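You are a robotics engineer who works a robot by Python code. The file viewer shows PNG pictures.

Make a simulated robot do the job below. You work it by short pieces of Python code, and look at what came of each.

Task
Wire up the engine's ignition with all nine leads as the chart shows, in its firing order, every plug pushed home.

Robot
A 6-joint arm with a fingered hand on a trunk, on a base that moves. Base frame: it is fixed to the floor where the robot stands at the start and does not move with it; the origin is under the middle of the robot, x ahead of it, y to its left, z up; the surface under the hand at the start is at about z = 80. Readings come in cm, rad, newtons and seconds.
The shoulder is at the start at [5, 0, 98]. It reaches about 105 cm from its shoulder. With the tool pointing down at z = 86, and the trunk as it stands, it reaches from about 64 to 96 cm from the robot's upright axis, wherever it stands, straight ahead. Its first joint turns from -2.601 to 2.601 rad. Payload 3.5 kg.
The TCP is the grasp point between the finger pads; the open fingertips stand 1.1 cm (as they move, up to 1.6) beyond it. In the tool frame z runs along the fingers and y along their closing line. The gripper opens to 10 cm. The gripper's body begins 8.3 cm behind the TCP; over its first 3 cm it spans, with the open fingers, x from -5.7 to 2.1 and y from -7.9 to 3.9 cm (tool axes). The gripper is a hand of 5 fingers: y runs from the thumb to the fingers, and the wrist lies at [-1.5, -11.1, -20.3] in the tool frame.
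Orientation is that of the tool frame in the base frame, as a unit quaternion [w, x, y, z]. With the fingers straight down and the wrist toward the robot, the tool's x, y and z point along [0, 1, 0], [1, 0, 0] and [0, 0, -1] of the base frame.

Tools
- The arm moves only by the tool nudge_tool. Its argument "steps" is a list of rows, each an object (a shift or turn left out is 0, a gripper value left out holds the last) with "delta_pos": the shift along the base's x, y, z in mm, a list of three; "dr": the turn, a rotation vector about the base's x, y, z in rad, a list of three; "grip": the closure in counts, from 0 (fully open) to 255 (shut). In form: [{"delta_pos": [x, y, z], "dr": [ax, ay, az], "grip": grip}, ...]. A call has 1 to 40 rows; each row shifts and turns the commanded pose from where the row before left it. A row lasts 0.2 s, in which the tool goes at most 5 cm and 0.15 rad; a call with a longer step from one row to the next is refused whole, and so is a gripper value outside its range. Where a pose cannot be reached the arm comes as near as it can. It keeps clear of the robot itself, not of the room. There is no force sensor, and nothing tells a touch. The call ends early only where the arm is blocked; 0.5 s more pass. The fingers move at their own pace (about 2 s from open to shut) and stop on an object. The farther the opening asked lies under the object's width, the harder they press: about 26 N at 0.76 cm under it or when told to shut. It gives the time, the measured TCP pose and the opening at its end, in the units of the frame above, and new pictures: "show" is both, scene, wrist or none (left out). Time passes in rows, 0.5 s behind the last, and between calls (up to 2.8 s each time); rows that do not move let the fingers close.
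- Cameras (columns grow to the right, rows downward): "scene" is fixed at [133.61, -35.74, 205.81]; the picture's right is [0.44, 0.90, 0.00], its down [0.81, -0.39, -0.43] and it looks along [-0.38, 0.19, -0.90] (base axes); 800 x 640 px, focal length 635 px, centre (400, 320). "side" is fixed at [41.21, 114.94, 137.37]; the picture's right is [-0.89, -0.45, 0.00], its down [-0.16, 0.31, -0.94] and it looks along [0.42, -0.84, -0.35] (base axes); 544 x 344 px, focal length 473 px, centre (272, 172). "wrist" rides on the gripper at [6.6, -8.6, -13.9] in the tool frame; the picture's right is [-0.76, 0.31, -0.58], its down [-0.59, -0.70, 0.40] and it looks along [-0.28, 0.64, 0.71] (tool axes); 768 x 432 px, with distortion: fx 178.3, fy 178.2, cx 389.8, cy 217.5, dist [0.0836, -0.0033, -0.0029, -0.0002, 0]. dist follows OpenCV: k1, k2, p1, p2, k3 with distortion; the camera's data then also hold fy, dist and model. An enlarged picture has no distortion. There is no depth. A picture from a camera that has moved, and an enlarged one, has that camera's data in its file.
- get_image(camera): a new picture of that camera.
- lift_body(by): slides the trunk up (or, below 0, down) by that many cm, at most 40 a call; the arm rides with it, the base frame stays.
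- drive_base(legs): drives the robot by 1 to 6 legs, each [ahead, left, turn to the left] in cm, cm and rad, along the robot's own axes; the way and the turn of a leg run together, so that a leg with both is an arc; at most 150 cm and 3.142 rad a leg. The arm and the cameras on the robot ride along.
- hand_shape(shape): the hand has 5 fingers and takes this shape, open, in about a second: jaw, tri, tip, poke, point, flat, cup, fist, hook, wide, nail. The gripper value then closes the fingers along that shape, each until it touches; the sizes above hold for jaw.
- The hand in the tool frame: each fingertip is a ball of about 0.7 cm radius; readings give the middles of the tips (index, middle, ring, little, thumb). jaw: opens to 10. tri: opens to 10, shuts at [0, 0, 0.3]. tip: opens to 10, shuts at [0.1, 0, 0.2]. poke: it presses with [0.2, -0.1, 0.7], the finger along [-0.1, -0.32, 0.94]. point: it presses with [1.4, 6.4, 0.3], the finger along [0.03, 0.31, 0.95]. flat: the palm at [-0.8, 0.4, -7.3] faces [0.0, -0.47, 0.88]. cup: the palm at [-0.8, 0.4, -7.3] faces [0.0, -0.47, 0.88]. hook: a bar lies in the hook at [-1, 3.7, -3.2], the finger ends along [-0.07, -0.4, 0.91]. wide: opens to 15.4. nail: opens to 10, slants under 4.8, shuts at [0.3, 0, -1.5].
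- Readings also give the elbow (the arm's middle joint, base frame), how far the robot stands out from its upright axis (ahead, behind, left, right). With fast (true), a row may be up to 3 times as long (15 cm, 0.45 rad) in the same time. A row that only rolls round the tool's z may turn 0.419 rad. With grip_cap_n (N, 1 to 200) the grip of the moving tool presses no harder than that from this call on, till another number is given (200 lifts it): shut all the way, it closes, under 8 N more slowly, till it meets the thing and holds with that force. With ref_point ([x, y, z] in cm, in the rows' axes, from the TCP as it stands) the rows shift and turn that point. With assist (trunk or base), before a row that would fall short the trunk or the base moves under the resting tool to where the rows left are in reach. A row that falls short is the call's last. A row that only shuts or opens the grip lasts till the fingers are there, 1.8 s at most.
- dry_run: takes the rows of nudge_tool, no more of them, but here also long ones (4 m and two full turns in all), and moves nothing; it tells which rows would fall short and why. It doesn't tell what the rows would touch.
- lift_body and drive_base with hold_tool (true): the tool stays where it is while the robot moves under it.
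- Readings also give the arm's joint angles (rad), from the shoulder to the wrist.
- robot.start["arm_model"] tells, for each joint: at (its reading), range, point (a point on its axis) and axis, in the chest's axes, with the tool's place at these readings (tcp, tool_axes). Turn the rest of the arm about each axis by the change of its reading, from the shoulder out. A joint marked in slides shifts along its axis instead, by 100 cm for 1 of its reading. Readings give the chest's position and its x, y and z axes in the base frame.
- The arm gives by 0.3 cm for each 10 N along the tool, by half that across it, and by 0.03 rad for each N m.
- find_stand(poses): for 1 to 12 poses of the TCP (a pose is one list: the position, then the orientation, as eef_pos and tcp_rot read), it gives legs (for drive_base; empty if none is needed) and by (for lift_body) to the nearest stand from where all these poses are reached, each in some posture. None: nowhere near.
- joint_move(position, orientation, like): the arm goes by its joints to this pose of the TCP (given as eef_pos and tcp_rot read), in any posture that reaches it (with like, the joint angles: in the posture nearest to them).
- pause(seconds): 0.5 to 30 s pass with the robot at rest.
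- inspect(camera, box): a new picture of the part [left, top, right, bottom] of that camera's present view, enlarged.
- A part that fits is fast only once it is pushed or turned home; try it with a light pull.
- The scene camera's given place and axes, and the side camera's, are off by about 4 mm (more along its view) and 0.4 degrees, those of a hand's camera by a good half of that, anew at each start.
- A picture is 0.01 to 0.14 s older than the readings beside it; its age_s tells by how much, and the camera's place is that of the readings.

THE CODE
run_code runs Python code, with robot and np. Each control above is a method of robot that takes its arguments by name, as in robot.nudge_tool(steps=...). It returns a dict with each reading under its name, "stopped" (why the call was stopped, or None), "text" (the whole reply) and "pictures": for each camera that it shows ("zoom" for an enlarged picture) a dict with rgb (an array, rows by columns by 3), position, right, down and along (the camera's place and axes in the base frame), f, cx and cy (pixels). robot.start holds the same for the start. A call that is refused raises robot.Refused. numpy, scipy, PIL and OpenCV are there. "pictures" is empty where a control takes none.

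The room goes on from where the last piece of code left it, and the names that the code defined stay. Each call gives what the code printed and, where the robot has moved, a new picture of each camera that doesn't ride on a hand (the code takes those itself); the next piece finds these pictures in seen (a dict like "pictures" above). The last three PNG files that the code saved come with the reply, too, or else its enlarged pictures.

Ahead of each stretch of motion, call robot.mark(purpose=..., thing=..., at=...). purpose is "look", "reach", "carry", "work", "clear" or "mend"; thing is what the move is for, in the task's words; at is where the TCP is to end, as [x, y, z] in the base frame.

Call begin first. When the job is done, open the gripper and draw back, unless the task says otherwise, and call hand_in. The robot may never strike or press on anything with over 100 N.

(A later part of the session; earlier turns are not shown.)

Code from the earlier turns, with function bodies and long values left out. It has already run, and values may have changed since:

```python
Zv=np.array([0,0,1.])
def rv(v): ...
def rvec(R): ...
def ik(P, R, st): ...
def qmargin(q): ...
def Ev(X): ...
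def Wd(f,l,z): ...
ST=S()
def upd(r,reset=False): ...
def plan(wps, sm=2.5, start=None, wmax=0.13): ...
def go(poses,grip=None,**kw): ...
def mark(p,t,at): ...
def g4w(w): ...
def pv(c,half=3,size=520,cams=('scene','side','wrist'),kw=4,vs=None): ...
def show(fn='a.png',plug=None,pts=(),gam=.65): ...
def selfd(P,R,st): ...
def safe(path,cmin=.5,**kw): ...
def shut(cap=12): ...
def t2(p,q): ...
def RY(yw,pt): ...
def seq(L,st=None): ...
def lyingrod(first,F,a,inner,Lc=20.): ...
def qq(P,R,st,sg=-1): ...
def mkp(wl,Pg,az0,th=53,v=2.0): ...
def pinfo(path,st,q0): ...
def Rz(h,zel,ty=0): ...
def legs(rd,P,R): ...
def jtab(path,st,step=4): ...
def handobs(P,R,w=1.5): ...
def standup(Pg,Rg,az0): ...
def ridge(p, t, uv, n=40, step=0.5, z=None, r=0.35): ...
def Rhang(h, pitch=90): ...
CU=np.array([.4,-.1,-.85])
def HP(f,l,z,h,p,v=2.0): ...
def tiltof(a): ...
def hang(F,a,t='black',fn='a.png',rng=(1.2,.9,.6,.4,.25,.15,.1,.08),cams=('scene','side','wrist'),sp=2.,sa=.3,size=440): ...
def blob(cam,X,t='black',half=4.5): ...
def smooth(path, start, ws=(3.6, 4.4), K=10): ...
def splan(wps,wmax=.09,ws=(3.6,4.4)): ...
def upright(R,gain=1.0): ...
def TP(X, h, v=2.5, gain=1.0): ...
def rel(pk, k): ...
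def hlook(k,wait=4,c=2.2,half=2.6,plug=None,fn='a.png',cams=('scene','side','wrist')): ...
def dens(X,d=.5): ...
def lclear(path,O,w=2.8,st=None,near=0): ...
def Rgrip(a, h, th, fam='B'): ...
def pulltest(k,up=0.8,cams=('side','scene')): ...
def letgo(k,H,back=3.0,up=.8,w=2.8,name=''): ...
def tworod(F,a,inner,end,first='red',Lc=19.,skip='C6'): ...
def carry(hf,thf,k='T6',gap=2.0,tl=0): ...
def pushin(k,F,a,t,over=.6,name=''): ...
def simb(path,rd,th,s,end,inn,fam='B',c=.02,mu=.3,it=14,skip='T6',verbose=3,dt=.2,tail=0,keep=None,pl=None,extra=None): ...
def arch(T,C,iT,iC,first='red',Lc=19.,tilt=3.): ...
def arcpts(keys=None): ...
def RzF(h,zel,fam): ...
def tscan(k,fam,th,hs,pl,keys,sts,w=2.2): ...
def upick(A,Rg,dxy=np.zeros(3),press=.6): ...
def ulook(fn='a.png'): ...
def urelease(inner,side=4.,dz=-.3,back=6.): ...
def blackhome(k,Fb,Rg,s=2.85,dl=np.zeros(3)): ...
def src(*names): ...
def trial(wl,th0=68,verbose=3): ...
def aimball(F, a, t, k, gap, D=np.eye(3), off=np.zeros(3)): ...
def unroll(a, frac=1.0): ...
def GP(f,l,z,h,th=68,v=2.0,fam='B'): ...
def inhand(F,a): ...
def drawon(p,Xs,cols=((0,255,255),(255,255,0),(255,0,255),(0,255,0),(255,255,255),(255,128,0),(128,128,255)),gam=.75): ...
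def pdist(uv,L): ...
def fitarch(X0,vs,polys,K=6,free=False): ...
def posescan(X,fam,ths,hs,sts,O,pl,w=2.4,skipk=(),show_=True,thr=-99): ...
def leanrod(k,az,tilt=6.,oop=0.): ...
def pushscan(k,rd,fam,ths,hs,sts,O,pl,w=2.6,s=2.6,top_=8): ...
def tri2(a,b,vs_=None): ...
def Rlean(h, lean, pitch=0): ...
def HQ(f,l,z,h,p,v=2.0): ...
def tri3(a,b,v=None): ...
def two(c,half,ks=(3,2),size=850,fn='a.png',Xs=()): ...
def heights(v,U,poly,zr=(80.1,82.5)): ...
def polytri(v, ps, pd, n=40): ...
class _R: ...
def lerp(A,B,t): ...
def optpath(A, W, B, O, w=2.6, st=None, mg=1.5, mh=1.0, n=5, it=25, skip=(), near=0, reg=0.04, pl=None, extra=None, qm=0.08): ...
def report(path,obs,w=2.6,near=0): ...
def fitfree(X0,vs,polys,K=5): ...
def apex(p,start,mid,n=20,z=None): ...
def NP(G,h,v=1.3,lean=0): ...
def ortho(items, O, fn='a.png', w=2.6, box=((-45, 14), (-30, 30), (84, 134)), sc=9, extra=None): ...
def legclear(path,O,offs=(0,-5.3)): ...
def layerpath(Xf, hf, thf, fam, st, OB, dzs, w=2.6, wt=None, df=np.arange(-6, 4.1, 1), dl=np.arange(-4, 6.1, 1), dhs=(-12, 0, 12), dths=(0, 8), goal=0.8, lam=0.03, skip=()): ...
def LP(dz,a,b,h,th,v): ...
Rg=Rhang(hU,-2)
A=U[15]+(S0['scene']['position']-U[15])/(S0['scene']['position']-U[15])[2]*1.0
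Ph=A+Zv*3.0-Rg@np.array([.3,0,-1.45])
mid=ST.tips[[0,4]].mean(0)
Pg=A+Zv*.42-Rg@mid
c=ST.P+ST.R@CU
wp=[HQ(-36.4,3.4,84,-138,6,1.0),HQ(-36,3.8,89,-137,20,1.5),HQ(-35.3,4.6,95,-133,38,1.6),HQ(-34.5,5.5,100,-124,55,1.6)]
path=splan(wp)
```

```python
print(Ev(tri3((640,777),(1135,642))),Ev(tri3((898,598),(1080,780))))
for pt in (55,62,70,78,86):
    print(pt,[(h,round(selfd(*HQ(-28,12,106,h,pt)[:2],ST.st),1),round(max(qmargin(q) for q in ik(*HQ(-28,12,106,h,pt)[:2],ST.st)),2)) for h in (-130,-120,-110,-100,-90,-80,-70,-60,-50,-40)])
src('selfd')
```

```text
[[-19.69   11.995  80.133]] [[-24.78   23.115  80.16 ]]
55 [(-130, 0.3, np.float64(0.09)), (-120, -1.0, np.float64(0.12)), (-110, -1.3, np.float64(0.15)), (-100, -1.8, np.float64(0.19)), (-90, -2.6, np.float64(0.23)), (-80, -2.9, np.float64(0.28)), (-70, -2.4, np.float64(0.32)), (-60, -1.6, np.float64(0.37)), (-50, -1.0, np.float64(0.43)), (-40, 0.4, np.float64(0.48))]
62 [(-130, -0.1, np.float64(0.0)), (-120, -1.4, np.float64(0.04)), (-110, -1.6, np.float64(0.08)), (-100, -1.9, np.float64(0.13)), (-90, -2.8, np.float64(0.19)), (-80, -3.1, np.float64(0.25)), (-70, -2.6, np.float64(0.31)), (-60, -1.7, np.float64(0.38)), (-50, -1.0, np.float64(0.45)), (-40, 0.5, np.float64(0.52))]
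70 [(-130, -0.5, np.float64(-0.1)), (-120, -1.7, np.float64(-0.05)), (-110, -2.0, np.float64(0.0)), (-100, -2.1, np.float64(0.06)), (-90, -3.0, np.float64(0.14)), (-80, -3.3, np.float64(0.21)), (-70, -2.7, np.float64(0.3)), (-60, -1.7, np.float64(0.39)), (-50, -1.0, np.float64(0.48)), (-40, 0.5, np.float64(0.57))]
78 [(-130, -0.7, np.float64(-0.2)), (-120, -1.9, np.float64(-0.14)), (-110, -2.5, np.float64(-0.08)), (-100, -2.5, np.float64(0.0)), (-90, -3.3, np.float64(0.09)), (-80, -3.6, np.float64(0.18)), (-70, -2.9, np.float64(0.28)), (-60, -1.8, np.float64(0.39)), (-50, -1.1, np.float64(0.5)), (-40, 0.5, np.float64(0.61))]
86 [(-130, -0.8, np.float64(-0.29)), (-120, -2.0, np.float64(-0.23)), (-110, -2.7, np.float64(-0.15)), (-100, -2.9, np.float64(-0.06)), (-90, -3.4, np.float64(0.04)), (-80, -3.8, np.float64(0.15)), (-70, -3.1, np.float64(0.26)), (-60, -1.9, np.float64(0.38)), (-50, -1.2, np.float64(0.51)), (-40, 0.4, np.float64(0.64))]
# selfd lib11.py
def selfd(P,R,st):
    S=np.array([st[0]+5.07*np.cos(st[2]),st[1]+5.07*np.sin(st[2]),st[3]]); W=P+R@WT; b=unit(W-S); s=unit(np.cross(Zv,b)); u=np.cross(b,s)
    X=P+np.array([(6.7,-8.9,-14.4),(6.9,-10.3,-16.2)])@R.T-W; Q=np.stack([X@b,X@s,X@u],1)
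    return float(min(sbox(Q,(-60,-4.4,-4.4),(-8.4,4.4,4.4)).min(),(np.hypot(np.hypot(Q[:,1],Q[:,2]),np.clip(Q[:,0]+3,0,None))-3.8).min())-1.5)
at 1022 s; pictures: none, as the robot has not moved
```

```python
for z in (106,114):
    print('z',z)
    for pt in (35,42,48,54,60,70,80,90):
        row=[]
        for h in (-125,-135,-145,-160,180,160,140,120,100,80,60):
            P,R,_=HQ(-34,10,z,h,pt); q=max(ik(P,R,ST.st),key=lambda q:qmargin(q)-(q[5]>0)); row.append('%4d:%5.1f/%5.2f'%(h,selfd(P,R,ST.st),qmargin(q)))
        print(pt,' '.join(row))
```

```text
z 106
35 -125:  1.0/ 0.36 -135:  2.3/ 0.36 -145:  3.1/ 0.36 -160:  3.8/ 0.36  180:  4.7/ 0.36  160:  5.5/ 0.35  140:  6.2/ 0.34  120:  6.6/ 0.33  100:  6.7/ 0.31   80:  6.6/ 0.30   60:  6.2/ 0.29
42 -125:  0.6/ 0.26 -135:  1.9/ 0.26 -145:  2.9/ 0.25 -160:  3.7/ 0.25  180:  4.6/ 0.25  160:  5.4/ 0.26  140:  6.1/ 0.28  120:  6.5/ 0.31  100:  6.8/ 0.34   80:  6.7/ 0.36   60:  6.4/ 0.39
48 -125:  0.1/ 0.19 -135:  1.4/ 0.17 -145:  2.8/ 0.16 -160:  3.6/ 0.16  180:  4.5/ 0.16  160:  5.3/ 0.19  140:  6.0/ 0.23  120:  6.5/ 0.29  100:  6.8/ 0.35   80:  6.8/ 0.42   60:  6.5/ 0.41
54 -125: -0.3/ 0.11 -135:  1.0/ 0.09 -145:  2.4/ 0.08 -160:  3.5/ 0.07  180:  4.4/ 0.08  160:  5.2/ 0.12  140:  5.9/ 0.18  120:  6.4/ 0.27  100:  6.8/ 0.37   80:  6.9/ 0.44   60:  6.6/ 0.33
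60 -125: -0.6/ 0.04 -135:  0.7/ 0.01 -145:  2.0/-0.01 -160:  3.4/-0.02  180:  4.3/-0.00  160:  5.1/ 0.05  140:  5.8/ 0.13  120:  6.4/ 0.24  100:  6.8/ 0.38   80:  6.9/ 0.40   60:  6.7/ 0.25
70 -125: -1.0/-0.08 -135:  0.3/-0.12 -145:  1.6/-0.15 -160:  3.3/-0.16  180:  4.2/-0.14  160:  5.0/-0.07  140:  5.7/ 0.05  120:  6.3/ 0.20  100:  6.8/ 0.39   80:  7.0/ 0.33   60:  6.9/ 0.13
80 -125: -1.2/-0.20 -135:  0.0/-0.25 -145:  1.3/-0.28 -160:  3.2/-0.30  180:  4.1/-0.27  160:  4.9/-0.18  140:  5.6/-0.03  120:  6.2/ 0.16  100:  6.7/ 0.39   80:  7.0/ 0.29   60:  7.0/ 0.04
90 -125: -1.3/-0.31 -135: -0.2/-0.37 -145:  1.1/-0.41 -160:  3.0/-0.44  180:  4.0/-0.40  160:  4.8/-0.28  140:  5.5/-0.10  120:  6.2/ 0.12  100:  6.7/ 0.38   80:  7.0/ 0.27   60:  7.0/-0.02
z 114
35 -125:  0.5/ 0.24 -135:  1.8/ 0.24 -145:  2.9/ 0.24 -160:  3.7/ 0.24  180:  4.6/ 0.24  160:  5.4/ 0.23  140:  6.0/ 0.22  120:  6.4/ 0.20  100:  6.6/ 0.18   80:  6.5/ 0.17   60:  6.1/ 0.16
42 -125:  0.0/ 0.15 -135:  1.4/ 0.14 -145:  2.7/ 0.14 -160:  3.6/ 0.13  180:  4.5/ 0.14  160:  5.3/ 0.14  140:  5.9/ 0.16  120:  6.4/ 0.18  100:  6.6/ 0.21   80:  6.6/ 0.23   60:  6.2/ 0.25
48 -125: -0.3/ 0.08 -135:  1.0/ 0.06 -145:  2.3/ 0.05 -160:  3.5/ 0.04  180:  4.4/ 0.05  160:  5.2/ 0.07  140:  5.8/ 0.11  120:  6.4/ 0.17  100:  6.6/ 0.22   80:  6.6/ 0.28   60:  6.3/ 0.33
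54 -125: -0.6/ 0.00 -135:  0.7/-0.02 -145:  2.0/-0.03 -160:  3.4/-0.04  180:  4.3/-0.03  160:  5.1/ 0.01  140:  5.8/ 0.07  120:  6.3/ 0.15  100:  6.6/ 0.24   80:  6.7/ 0.33   60:  6.5/ 0.40
60 -125: -0.8/-0.07 -135:  0.5/-0.10 -145:  1.8/-0.12 -160:  3.3/-0.13  180:  4.2/-0.11  160:  5.0/-0.06  140:  5.7/ 0.02  120:  6.3/ 0.13  100:  6.7/ 0.25   80:  6.8/ 0.38   60:  6.6/ 0.31
70 -125: -1.1/-0.18 -135:  0.1/-0.22 -145:  1.4/-0.25 -160:  3.2/-0.27  180:  4.1/-0.24  160:  4.9/-0.17  140:  5.6/-0.05  120:  6.2/ 0.10  100:  6.7/ 0.27   80:  6.9/ 0.38   60:  6.7/ 0.18
80 -125: -1.2/-0.29 -135: -0.1/-0.34 -145:  1.2/-0.38 -160:  3.1/-0.40  180:  4.0/-0.37  160:  4.8/-0.27  140:  5.5/-0.12  120:  6.2/ 0.07  100:  6.7/ 0.29   80:  7.0/ 0.32   60:  6.9/ 0.07
90 -125: -1.3/-0.39 -135: -0.2/-0.46 -145:  1.0/-0.51 -160:  2.9/-0.54  180:  4.0/-0.49  160:  4.7/-0.37  140:  5.5/-0.18  120:  6.1/ 0.04  100:  6.7/ 0.30   80:  7.0/ 0.27   60:  7.0/-0.02
at 1022 s; pictures: none, as the robot has not moved
```

```python
wp=[HQ(-33.6,6.5,103,-130,56,1.0),HQ(-32.6,8,106.5,-137,56,.9)]
path=splan(wp)
if safe(path,.5,w=.5,table=False):
    go(path); upd(robot.pause(seconds=2))
    vs=two(Wd(-28,10,90),17,ks=(3,3),size=950)
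```

```text
rows 16 clear (11.18, 'sT1', 'lit', 0) qmargin (np.float64(0.057), 15, array([-0.15,  1.65,  0.  ,  0.25, -0.13, -1.95, -0.42])) jump 0.03 qend [-0.15  1.65  0.    0.25 -0.13 -1.95 -0.42]
   self -0.24
t 1026.3 P [ 68.61 -10.67 106.21] E [-32.855   7.285 106.21 ] err [-0.047  0.032  0.268] rerr [ 0.    -0.004  0.005] w 0.02 stopped None
   q [-0.15   1.648  0.     0.251 -0.134 -1.951 -0.424] stand [-97.347 -13.394 121.05 ] -0.025 idx [ 0.27  0.74 -1.6 ] thb [ 0.29 -1.03 -1.5 ]
at 1028 s; pictures: scene, side, a.png
```

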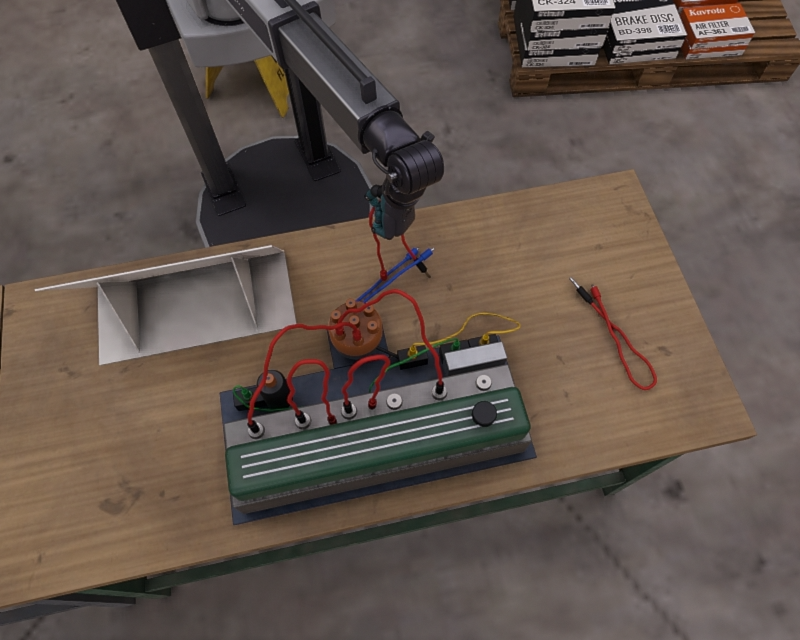

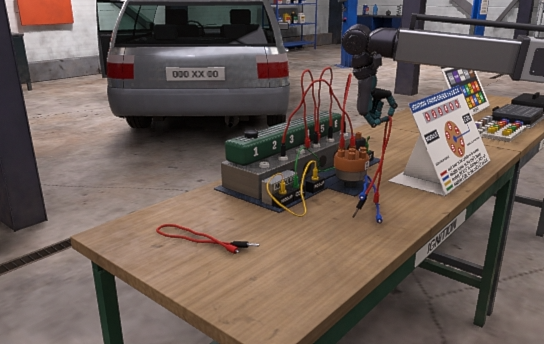

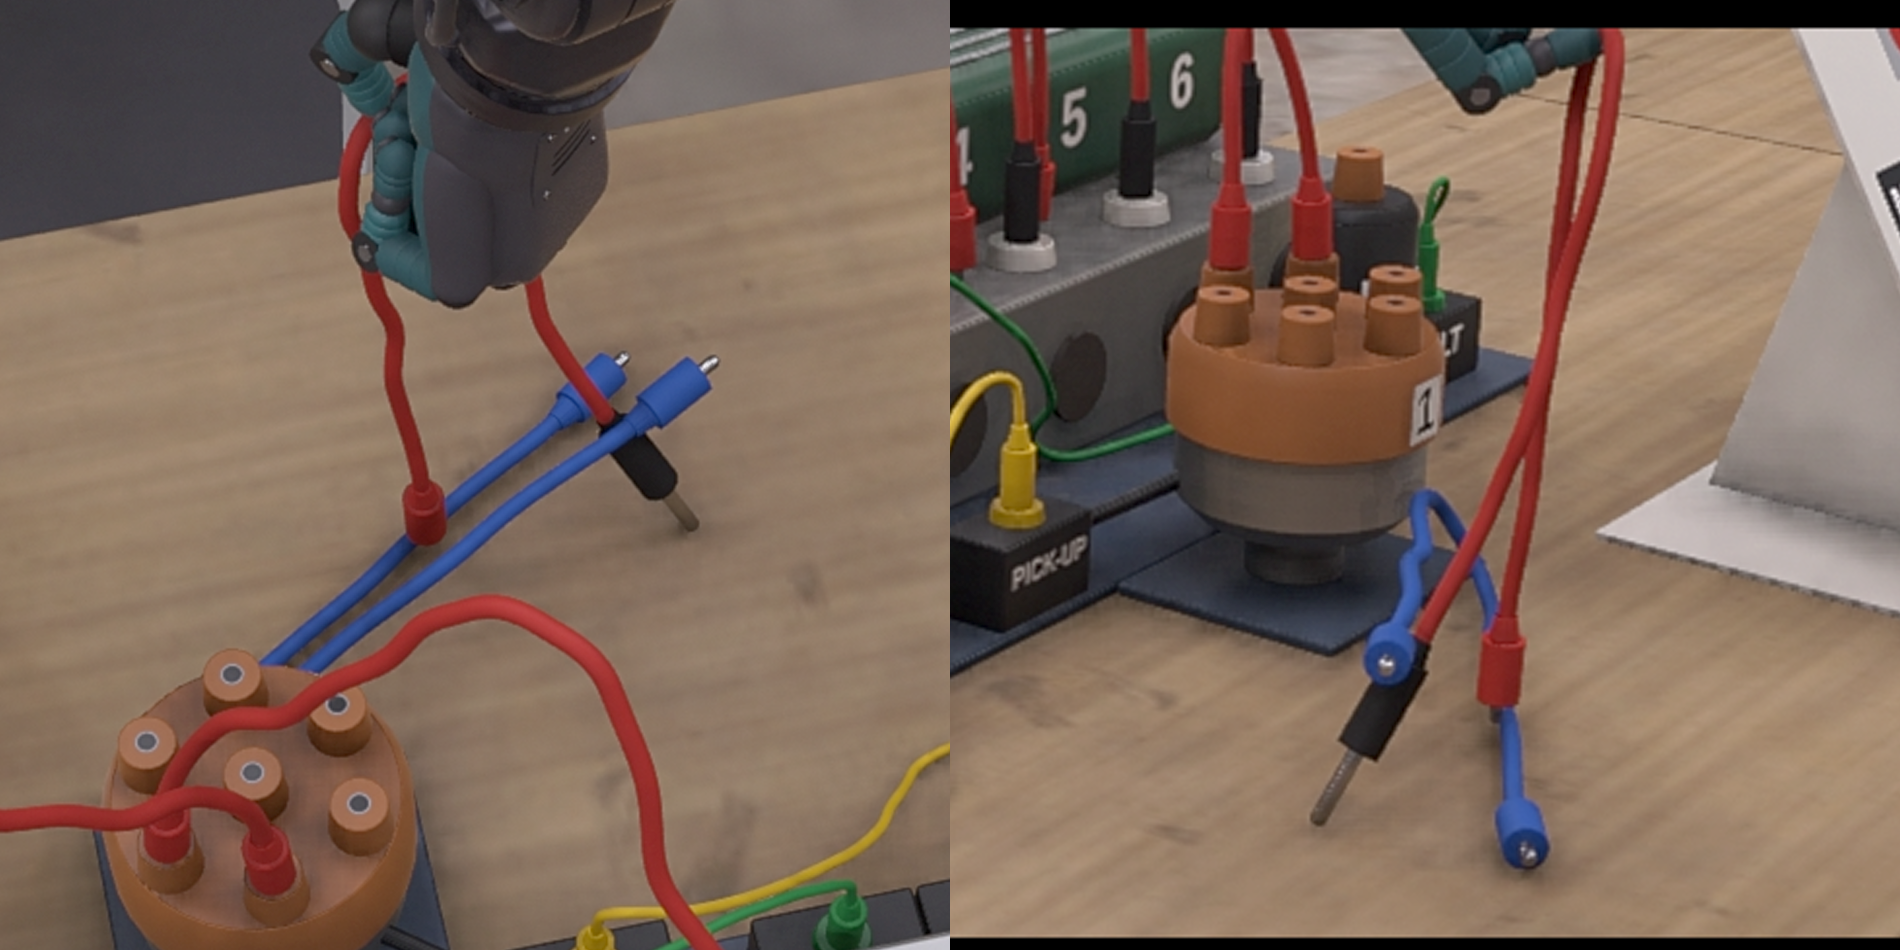

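```python
Tk=tri3((693,525),(1320,817)); print(Ev(Tk),Ev(tri3((425,530),(1497,712))))
wp=[HQ(-30.2,11.5,107.4,-141,55,.9),HQ(-27.6,15,107.9,-146,55,.8)]
path=splan(wp)
if safe(path,.5,w=.5,table=False) and lclear(path,arcpts(['2']),.5)[0]>2:
    go(path); upd(robot.pause(seconds=1.5))
    vs=two(Wd(-28,10,90),17,ks=(3,3),size=950)
```

```text
[[-29.587  18.743  80.155]] [[-30.946   8.593  81.117]]
rows 19 clear (15.18, 'pT6', 'lit', 0) qmargin (np.float64(0.038), 18, array([-0.19,  1.66,  0.  ,  0.32, -0.06, -1.97, -0.21])) jump 0.02 qend [-0.19  1.66  0.    0.32 -0.06 -1.97 -0.21]
   self 0.88
t 1032.5 P [ 75.05  -4.86 107.61] E [-27.954  14.441 107.61 ] err [-0.016  0.137  0.279] rerr [-0.006 -0.005 -0.001] w 0.03 stopped None
   q [-0.19   1.662  0.     0.326 -0.068 -1.967 -0.206] stand [-97.363 -13.367 121.18 ] -0.025 idx [ 0.27  0.74 -1.6 ] thb [ 0.29 -1.03 -1.5 ]
at 1034 s; pictures: scene, side, a.png
```

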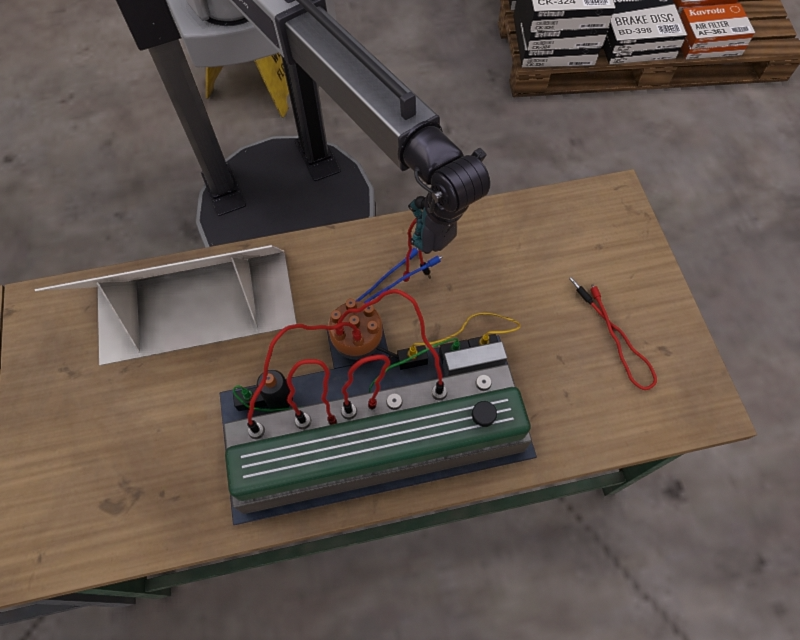

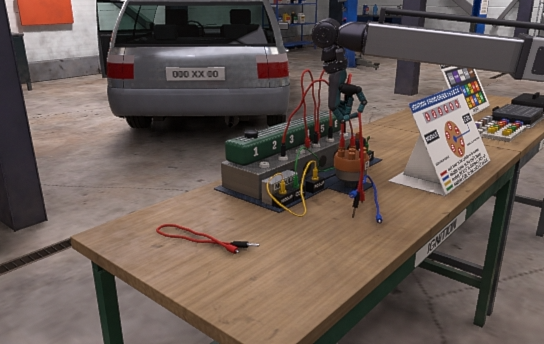

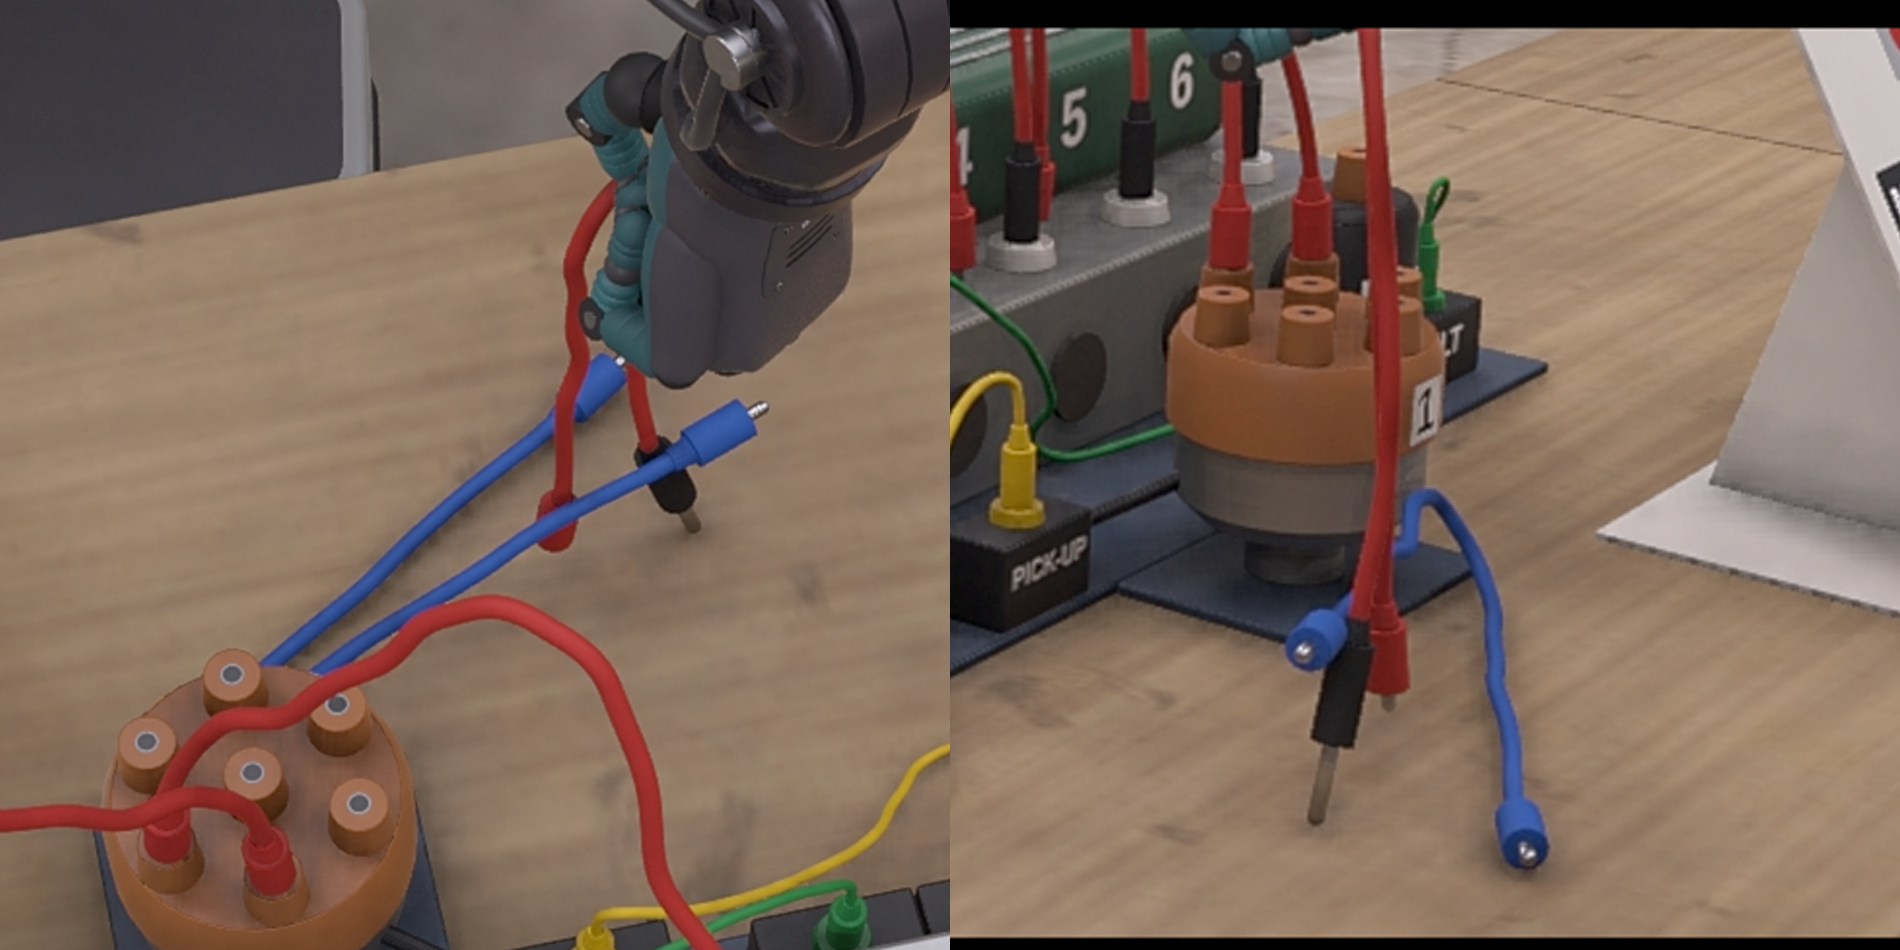

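```python
wp=[HQ(-30,14,109.3,-152,53,.9),HQ(-35,12.5,109.8,-165,52,1.1),HQ(-39.5,10.5,109.8,-178,52,1.1)]
path=splan(wp)
if safe(path,.5,w=.5,table=False):
    go(path); upd(robot.pause(seconds=1.5))
    vs=two(Wd(-31,8,90),17,ks=(3,3),size=950)
```

```text
rows 21 clear (16.52, 'pT6', 'lit', 0) qmargin (np.float64(0.039), 0, array([-0.19,  1.66,  0.  ,  0.32, -0.06, -1.96, -0.21])) jump 0.04 qend [-0.12  1.71  0.    0.18  0.08 -1.96  0.32]
   self 2.66
t 1038.7 P [ 62.    -6.03 109.48] E [-40.368  10.249 109.48 ] err [-0.226  0.229  0.282] rerr [-0.    -0.001  0.001] w 0.02 stopped None
   q [-0.124  1.717  0.     0.178  0.082 -1.967  0.321] stand [-97.398 -13.396 121.18 ] -0.025 idx [ 0.27  0.74 -1.6 ] thb [ 0.29 -1.03 -1.5 ]
at 1041 s; pictures: scene, side, a.png
```

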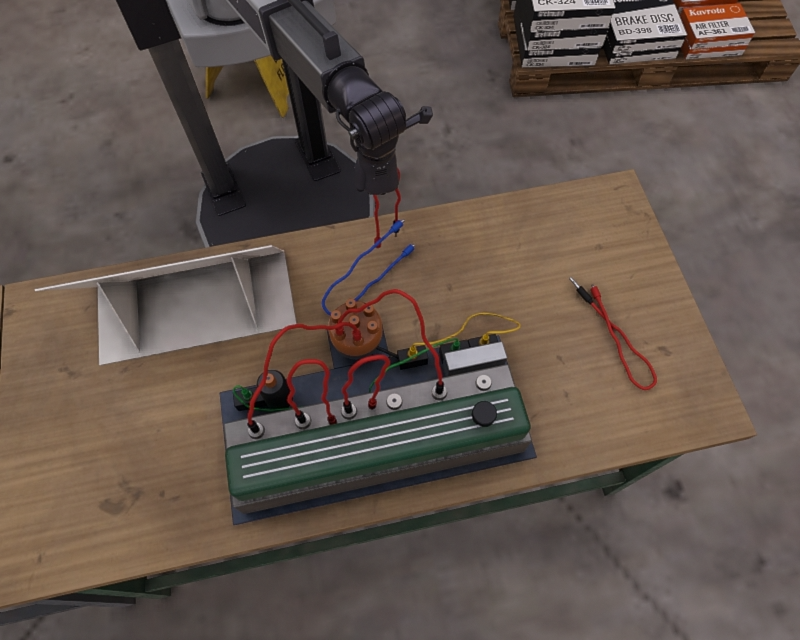

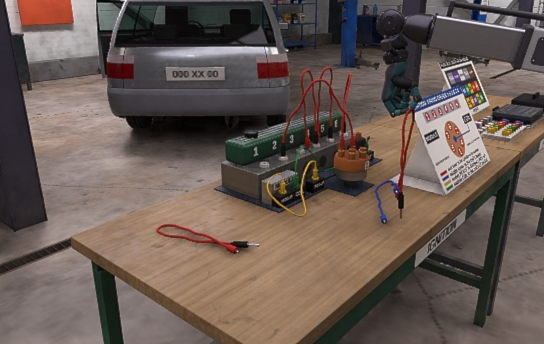

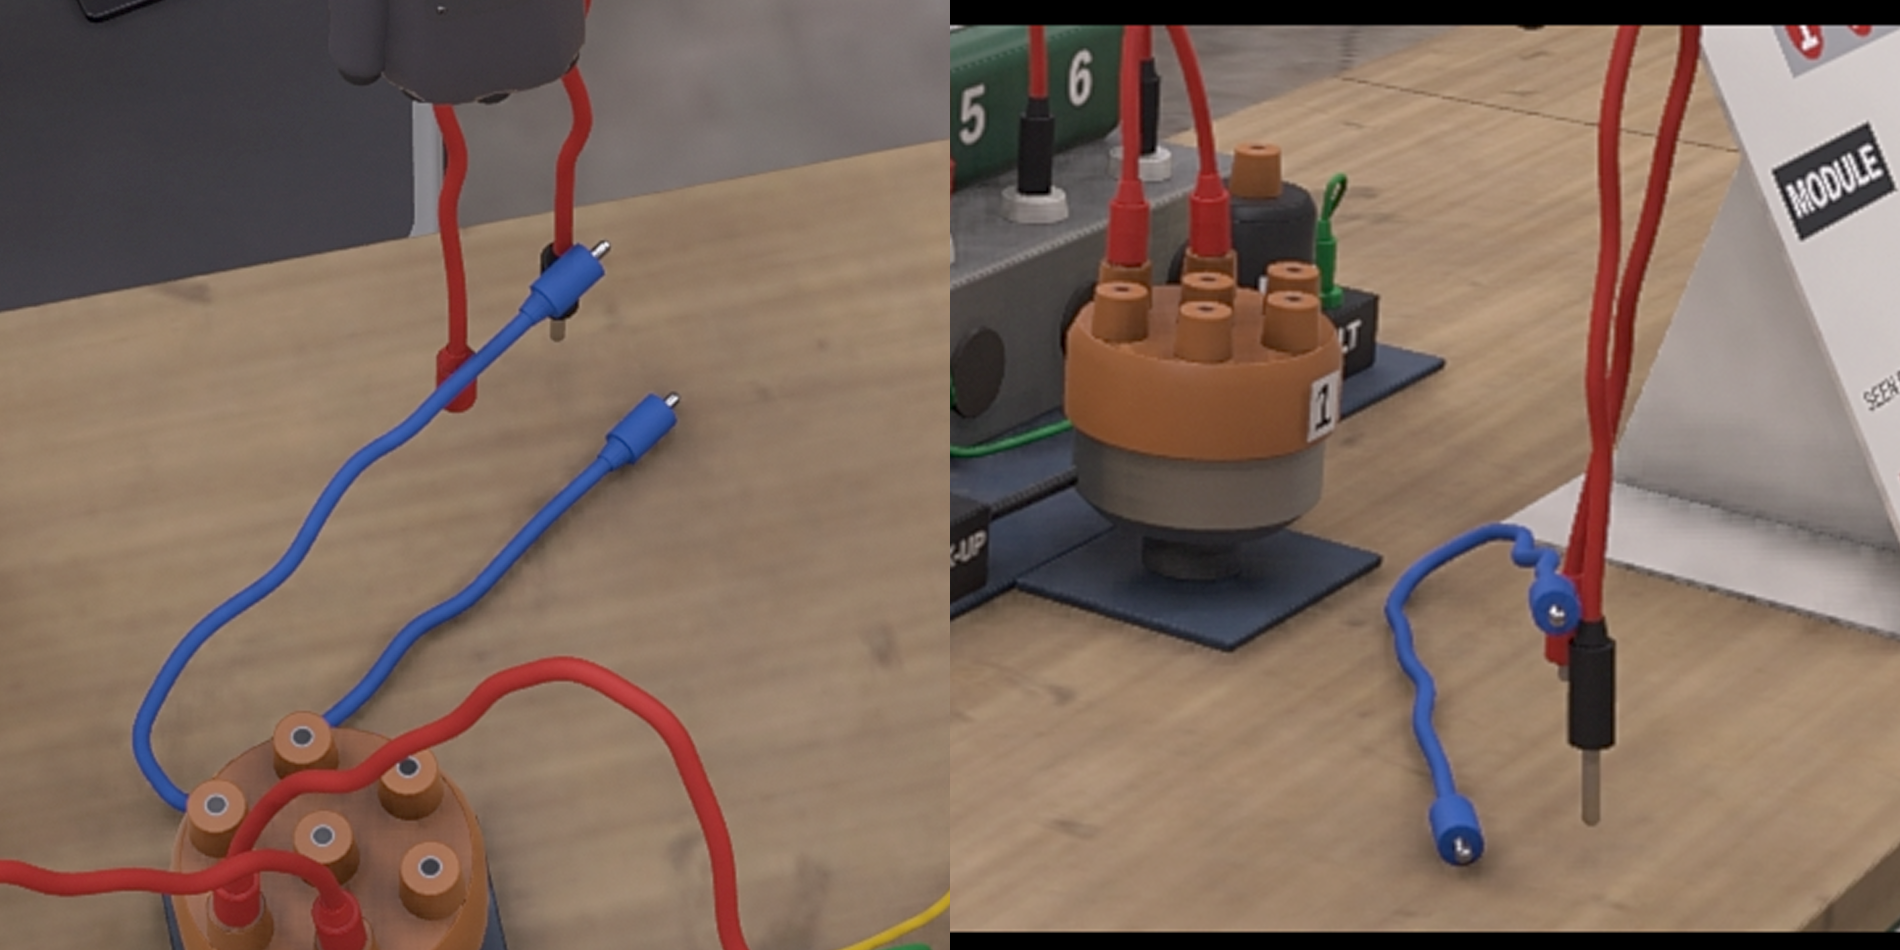

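```python
ulook('b.png')
wp=[HQ(-43,11.5,109.8,168,53,.9),HQ(-45,17,109.8,150,56,1.1),HQ(-43,24,110,132,62,1.3)]
path=splan(wp); ok=safe(path,.5,w=.5,table=False); print(ok)
```

```text
rows 24 clear (18.09, 'chart', 'plm', 0) qmargin (np.float64(0.046), 0, array([-0.12,  1.71,  0.  ,  0.18,  0.08, -1.96,  0.32])) jump 0.07 qend [-0.22  1.69  0.    0.14  0.43 -1.81  1.35]
   self 4.37
True
at 1041 s; pictures: scene, side, b.png
```

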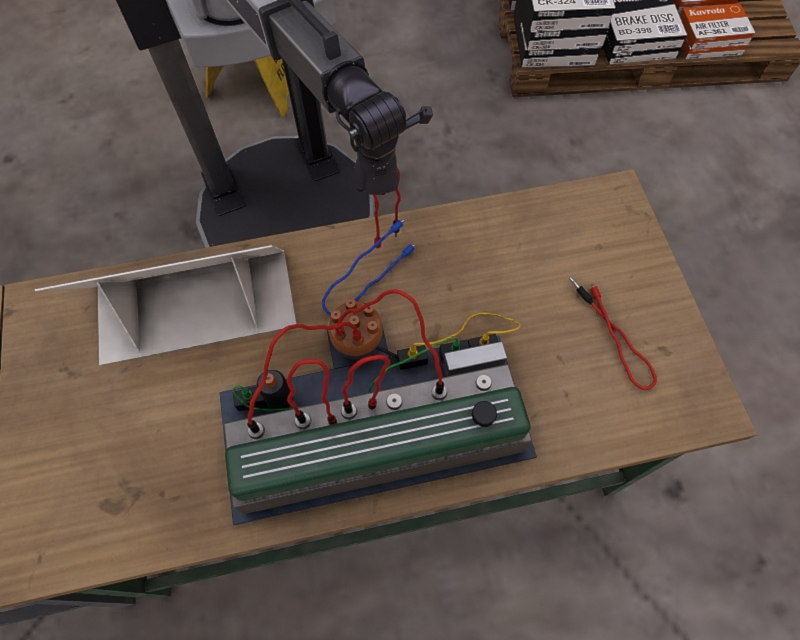

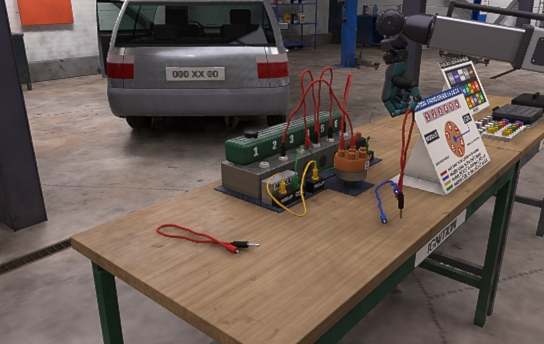

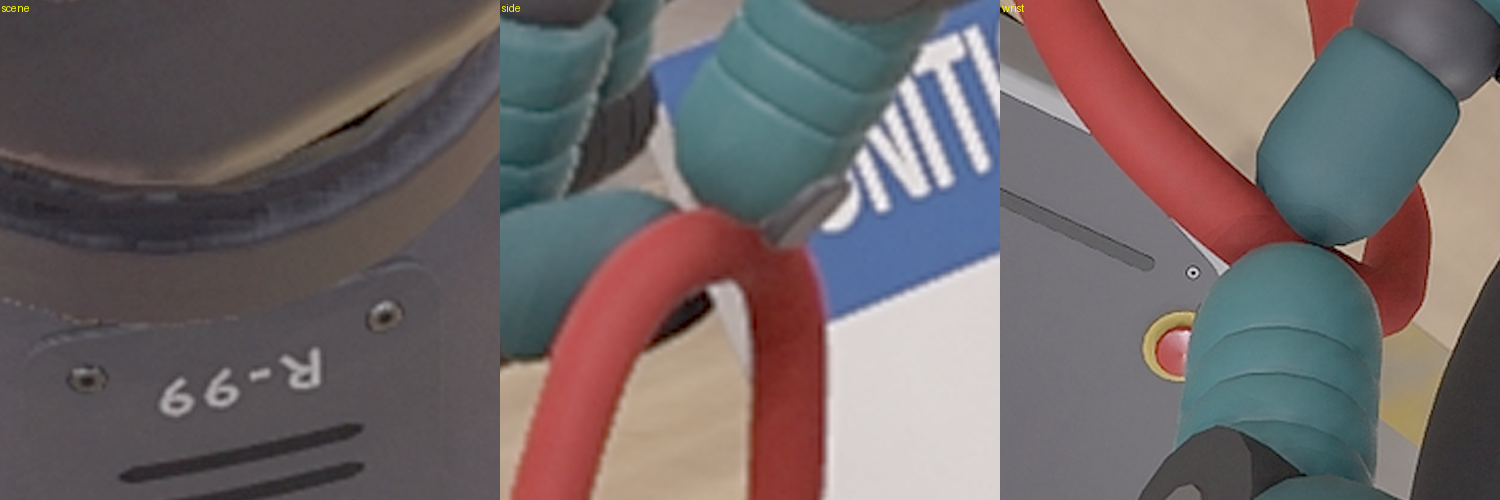

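```python
wp=[HQ(-41.5,11.5,109.8,166,53,.9),HQ(-42,17,109.8,148,57,1.1),HQ(-39.5,24,110,128,66,1.3)]
path=splan(wp)
if safe(path,.5,w=.5,table=False):
    go(path); upd(robot.pause(seconds=1))
    vs=two(Wd(-33,13,90),19,ks=(3,2),size=950)
```

```text
rows 23 clear (18.07, 'chart', 'plm', 2) qmargin (np.float64(0.046), 0, array([-0.12,  1.71,  0.  ,  0.18,  0.08, -1.96,  0.32])) jump 0.08 qend [-0.18  1.68  0.    0.17  0.5  -1.79  1.38]
   self 4.37
t 1045.5 P [ 65.35   7.74 109.62] E [-40.334  24.42  109.62 ] err [-0.043  0.1    0.057] rerr [-0.002 -0.003  0.002] w 0.02 stopped None
   q [-0.182  1.679  0.     0.169  0.499 -1.796  1.384] stand [-97.402 -13.376 121.18 ] -0.025 idx [ 0.27  0.74 -1.6 ] thb [ 0.29 -1.03 -1.5 ]
at 1047 s; pictures: scene, side, a.png
```

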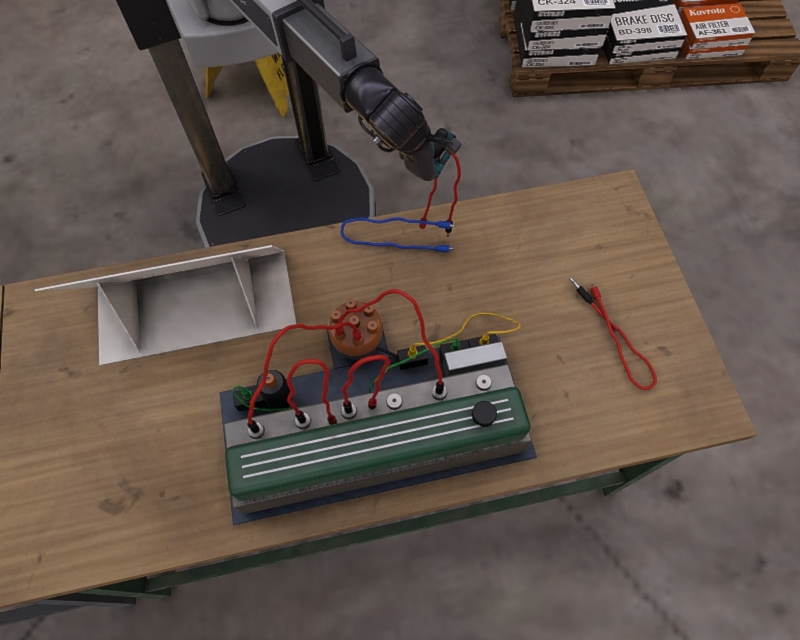

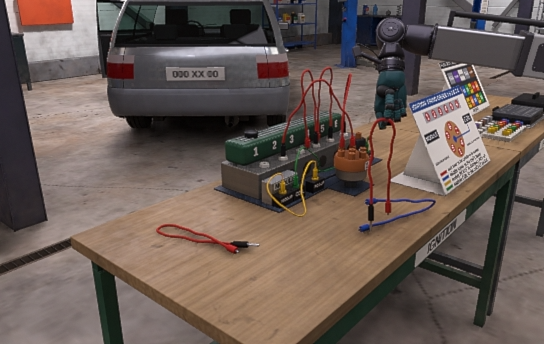

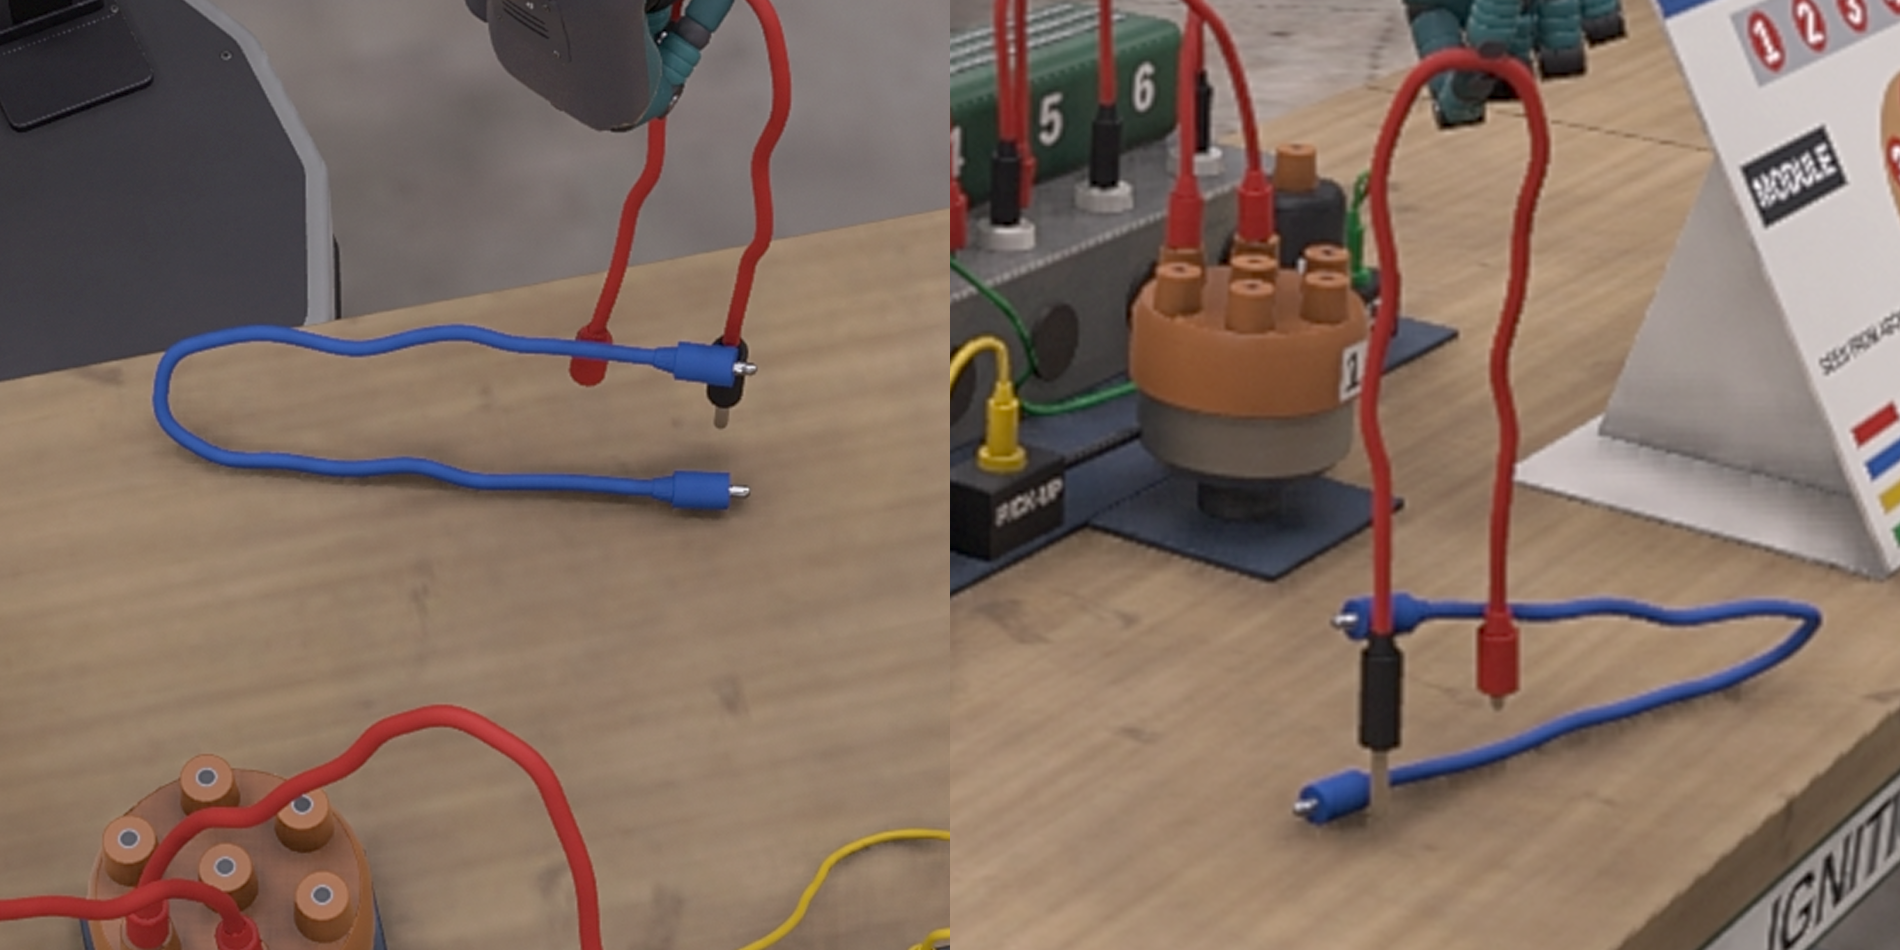

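```python
wp=[HQ(-38.5,23.8,108.5,129,66,.8),HQ(-33.5,22.5,107.9,130,66,1.0),HQ(-29,21.3,107.4,130,66,1.0)]
path=splan(wp)
if safe(path,.5,w=.5,table=False):
    mark('mend','blue lead leaning on the red one',path[-1][0]); go(path); upd(robot.pause(seconds=1))
    vs=two(Wd(-33,13,90),19,ks=(3,2),size=950)
```

```text
rows 21 clear (17.76, 'sT5', 'plm', 20) qmargin (np.float64(0.2), 20, array([-0.09,  1.63,  0.  ,  0.26,  0.48, -1.81,  1.25])) jump 0.01 qend [-0.09  1.63  0.    0.26  0.48 -1.81  1.25]
   self 6.31
t 1050.9 P [ 75.     2.82 107.07] E [-29.8    21.896 107.07 ] err [0.048 0.286 0.107] rerr [-0.002 -0.    -0.007] w 0.02 stopped None
   q [-0.096  1.632  0.     0.26   0.48  -1.808  1.258] stand [-97.371 -13.379 121.18 ] -0.025 idx [ 0.27  0.74 -1.6 ] thb [ 0.29 -1.03 -1.5 ]
at 1052 s; pictures: scene, side, a.png
```

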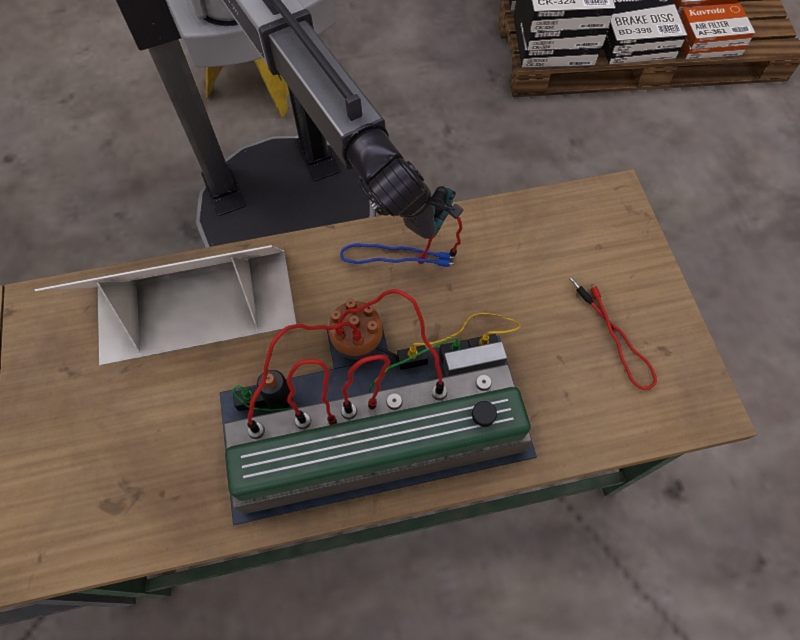

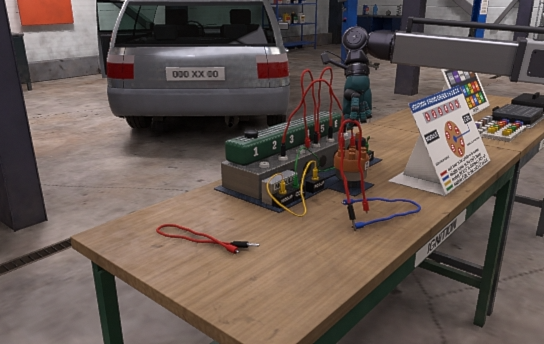

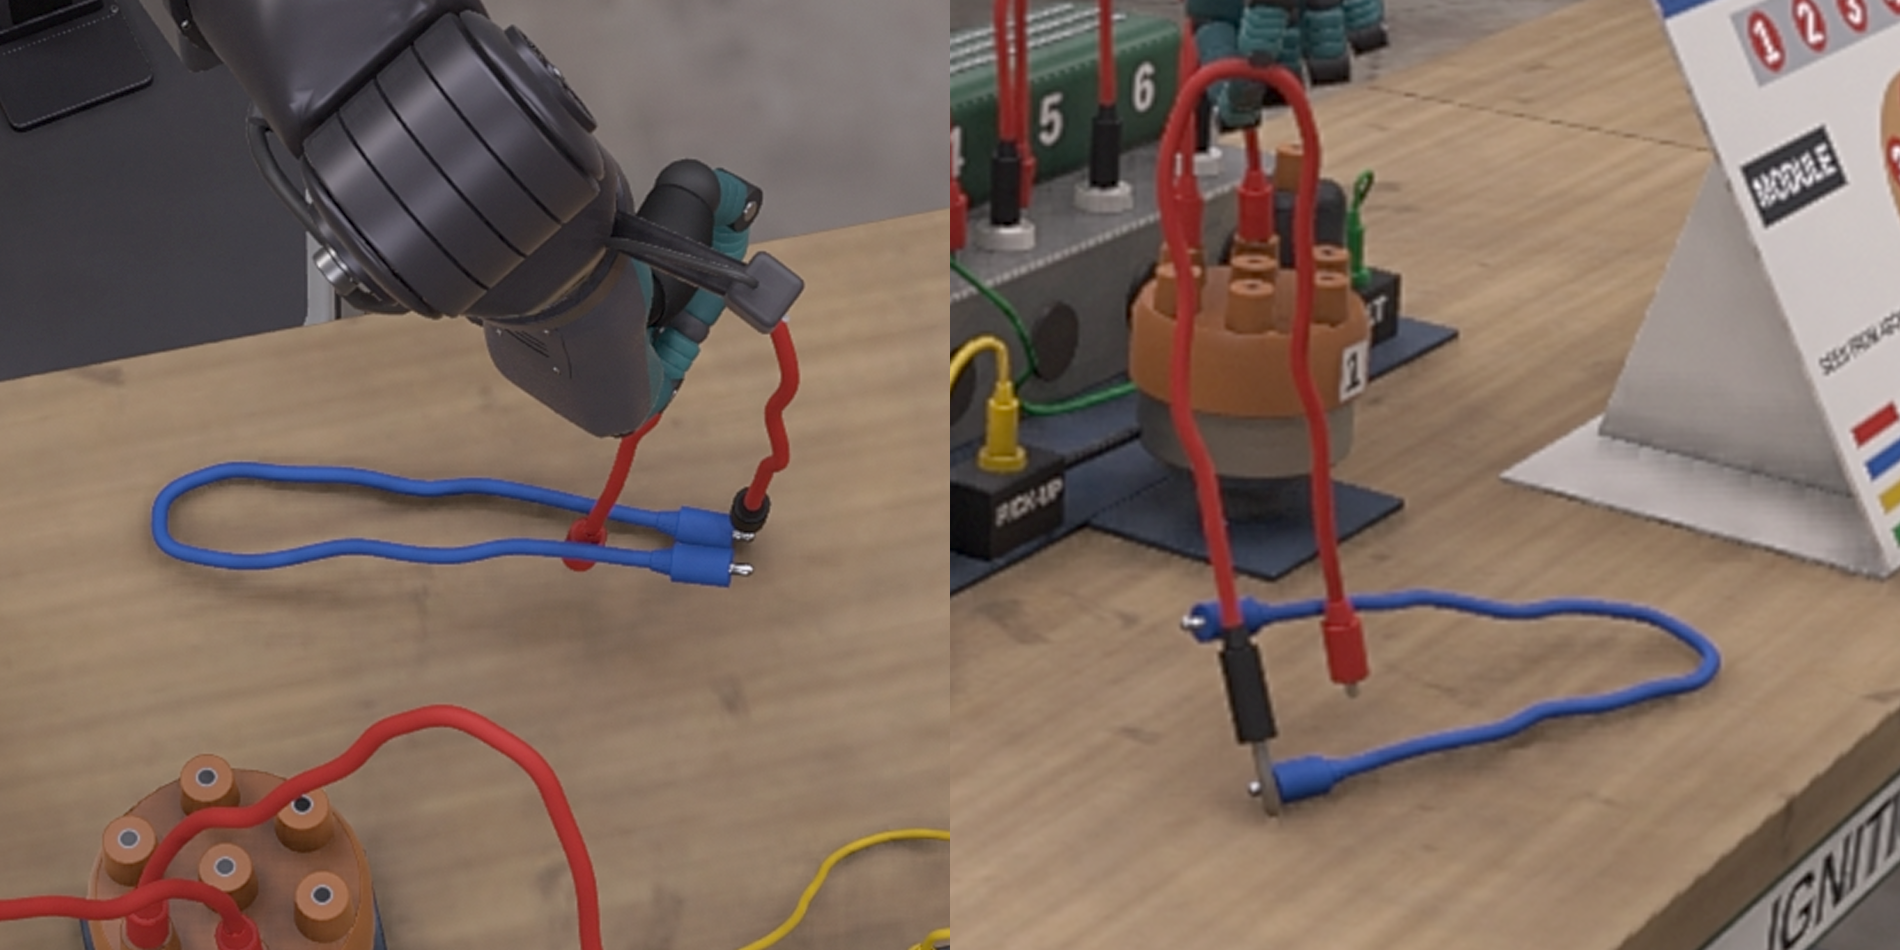

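```python
wp=[HQ(-26.5,21,104.6,126,68,.7)]
path=splan(wp)
if safe(path,.5,w=.5,table=False):
    go(path); upd(robot.pause(seconds=1))
    vs=two(Wd(-33,13,88),16,ks=(3,2),size=950)
```

```text
rows 14 clear (14.52, 'sT5', 'plm', 13) qmargin (np.float64(0.2), 0, array([-0.09,  1.63,  0.  ,  0.26,  0.48, -1.81,  1.25])) jump 0.01 qend [-0.07  1.58  0.    0.28  0.52 -1.76  1.28]
   self 6.31
t 1055.1 P [ 77.35   1.86 104.31] E [-27.291  21.512 104.31 ] err [0.008 0.142 0.121] rerr [ 0.001  0.001 -0.005] w 0.02 stopped None
   q [-0.072  1.587  0.     0.276  0.517 -1.761  1.281] stand [-97.368 -13.389 121.18 ] -0.025 idx [ 0.27  0.74 -1.6 ] thb [ 0.29 -1.03 -1.5 ]
at 1056 s; pictures: scene, side, a.png
```

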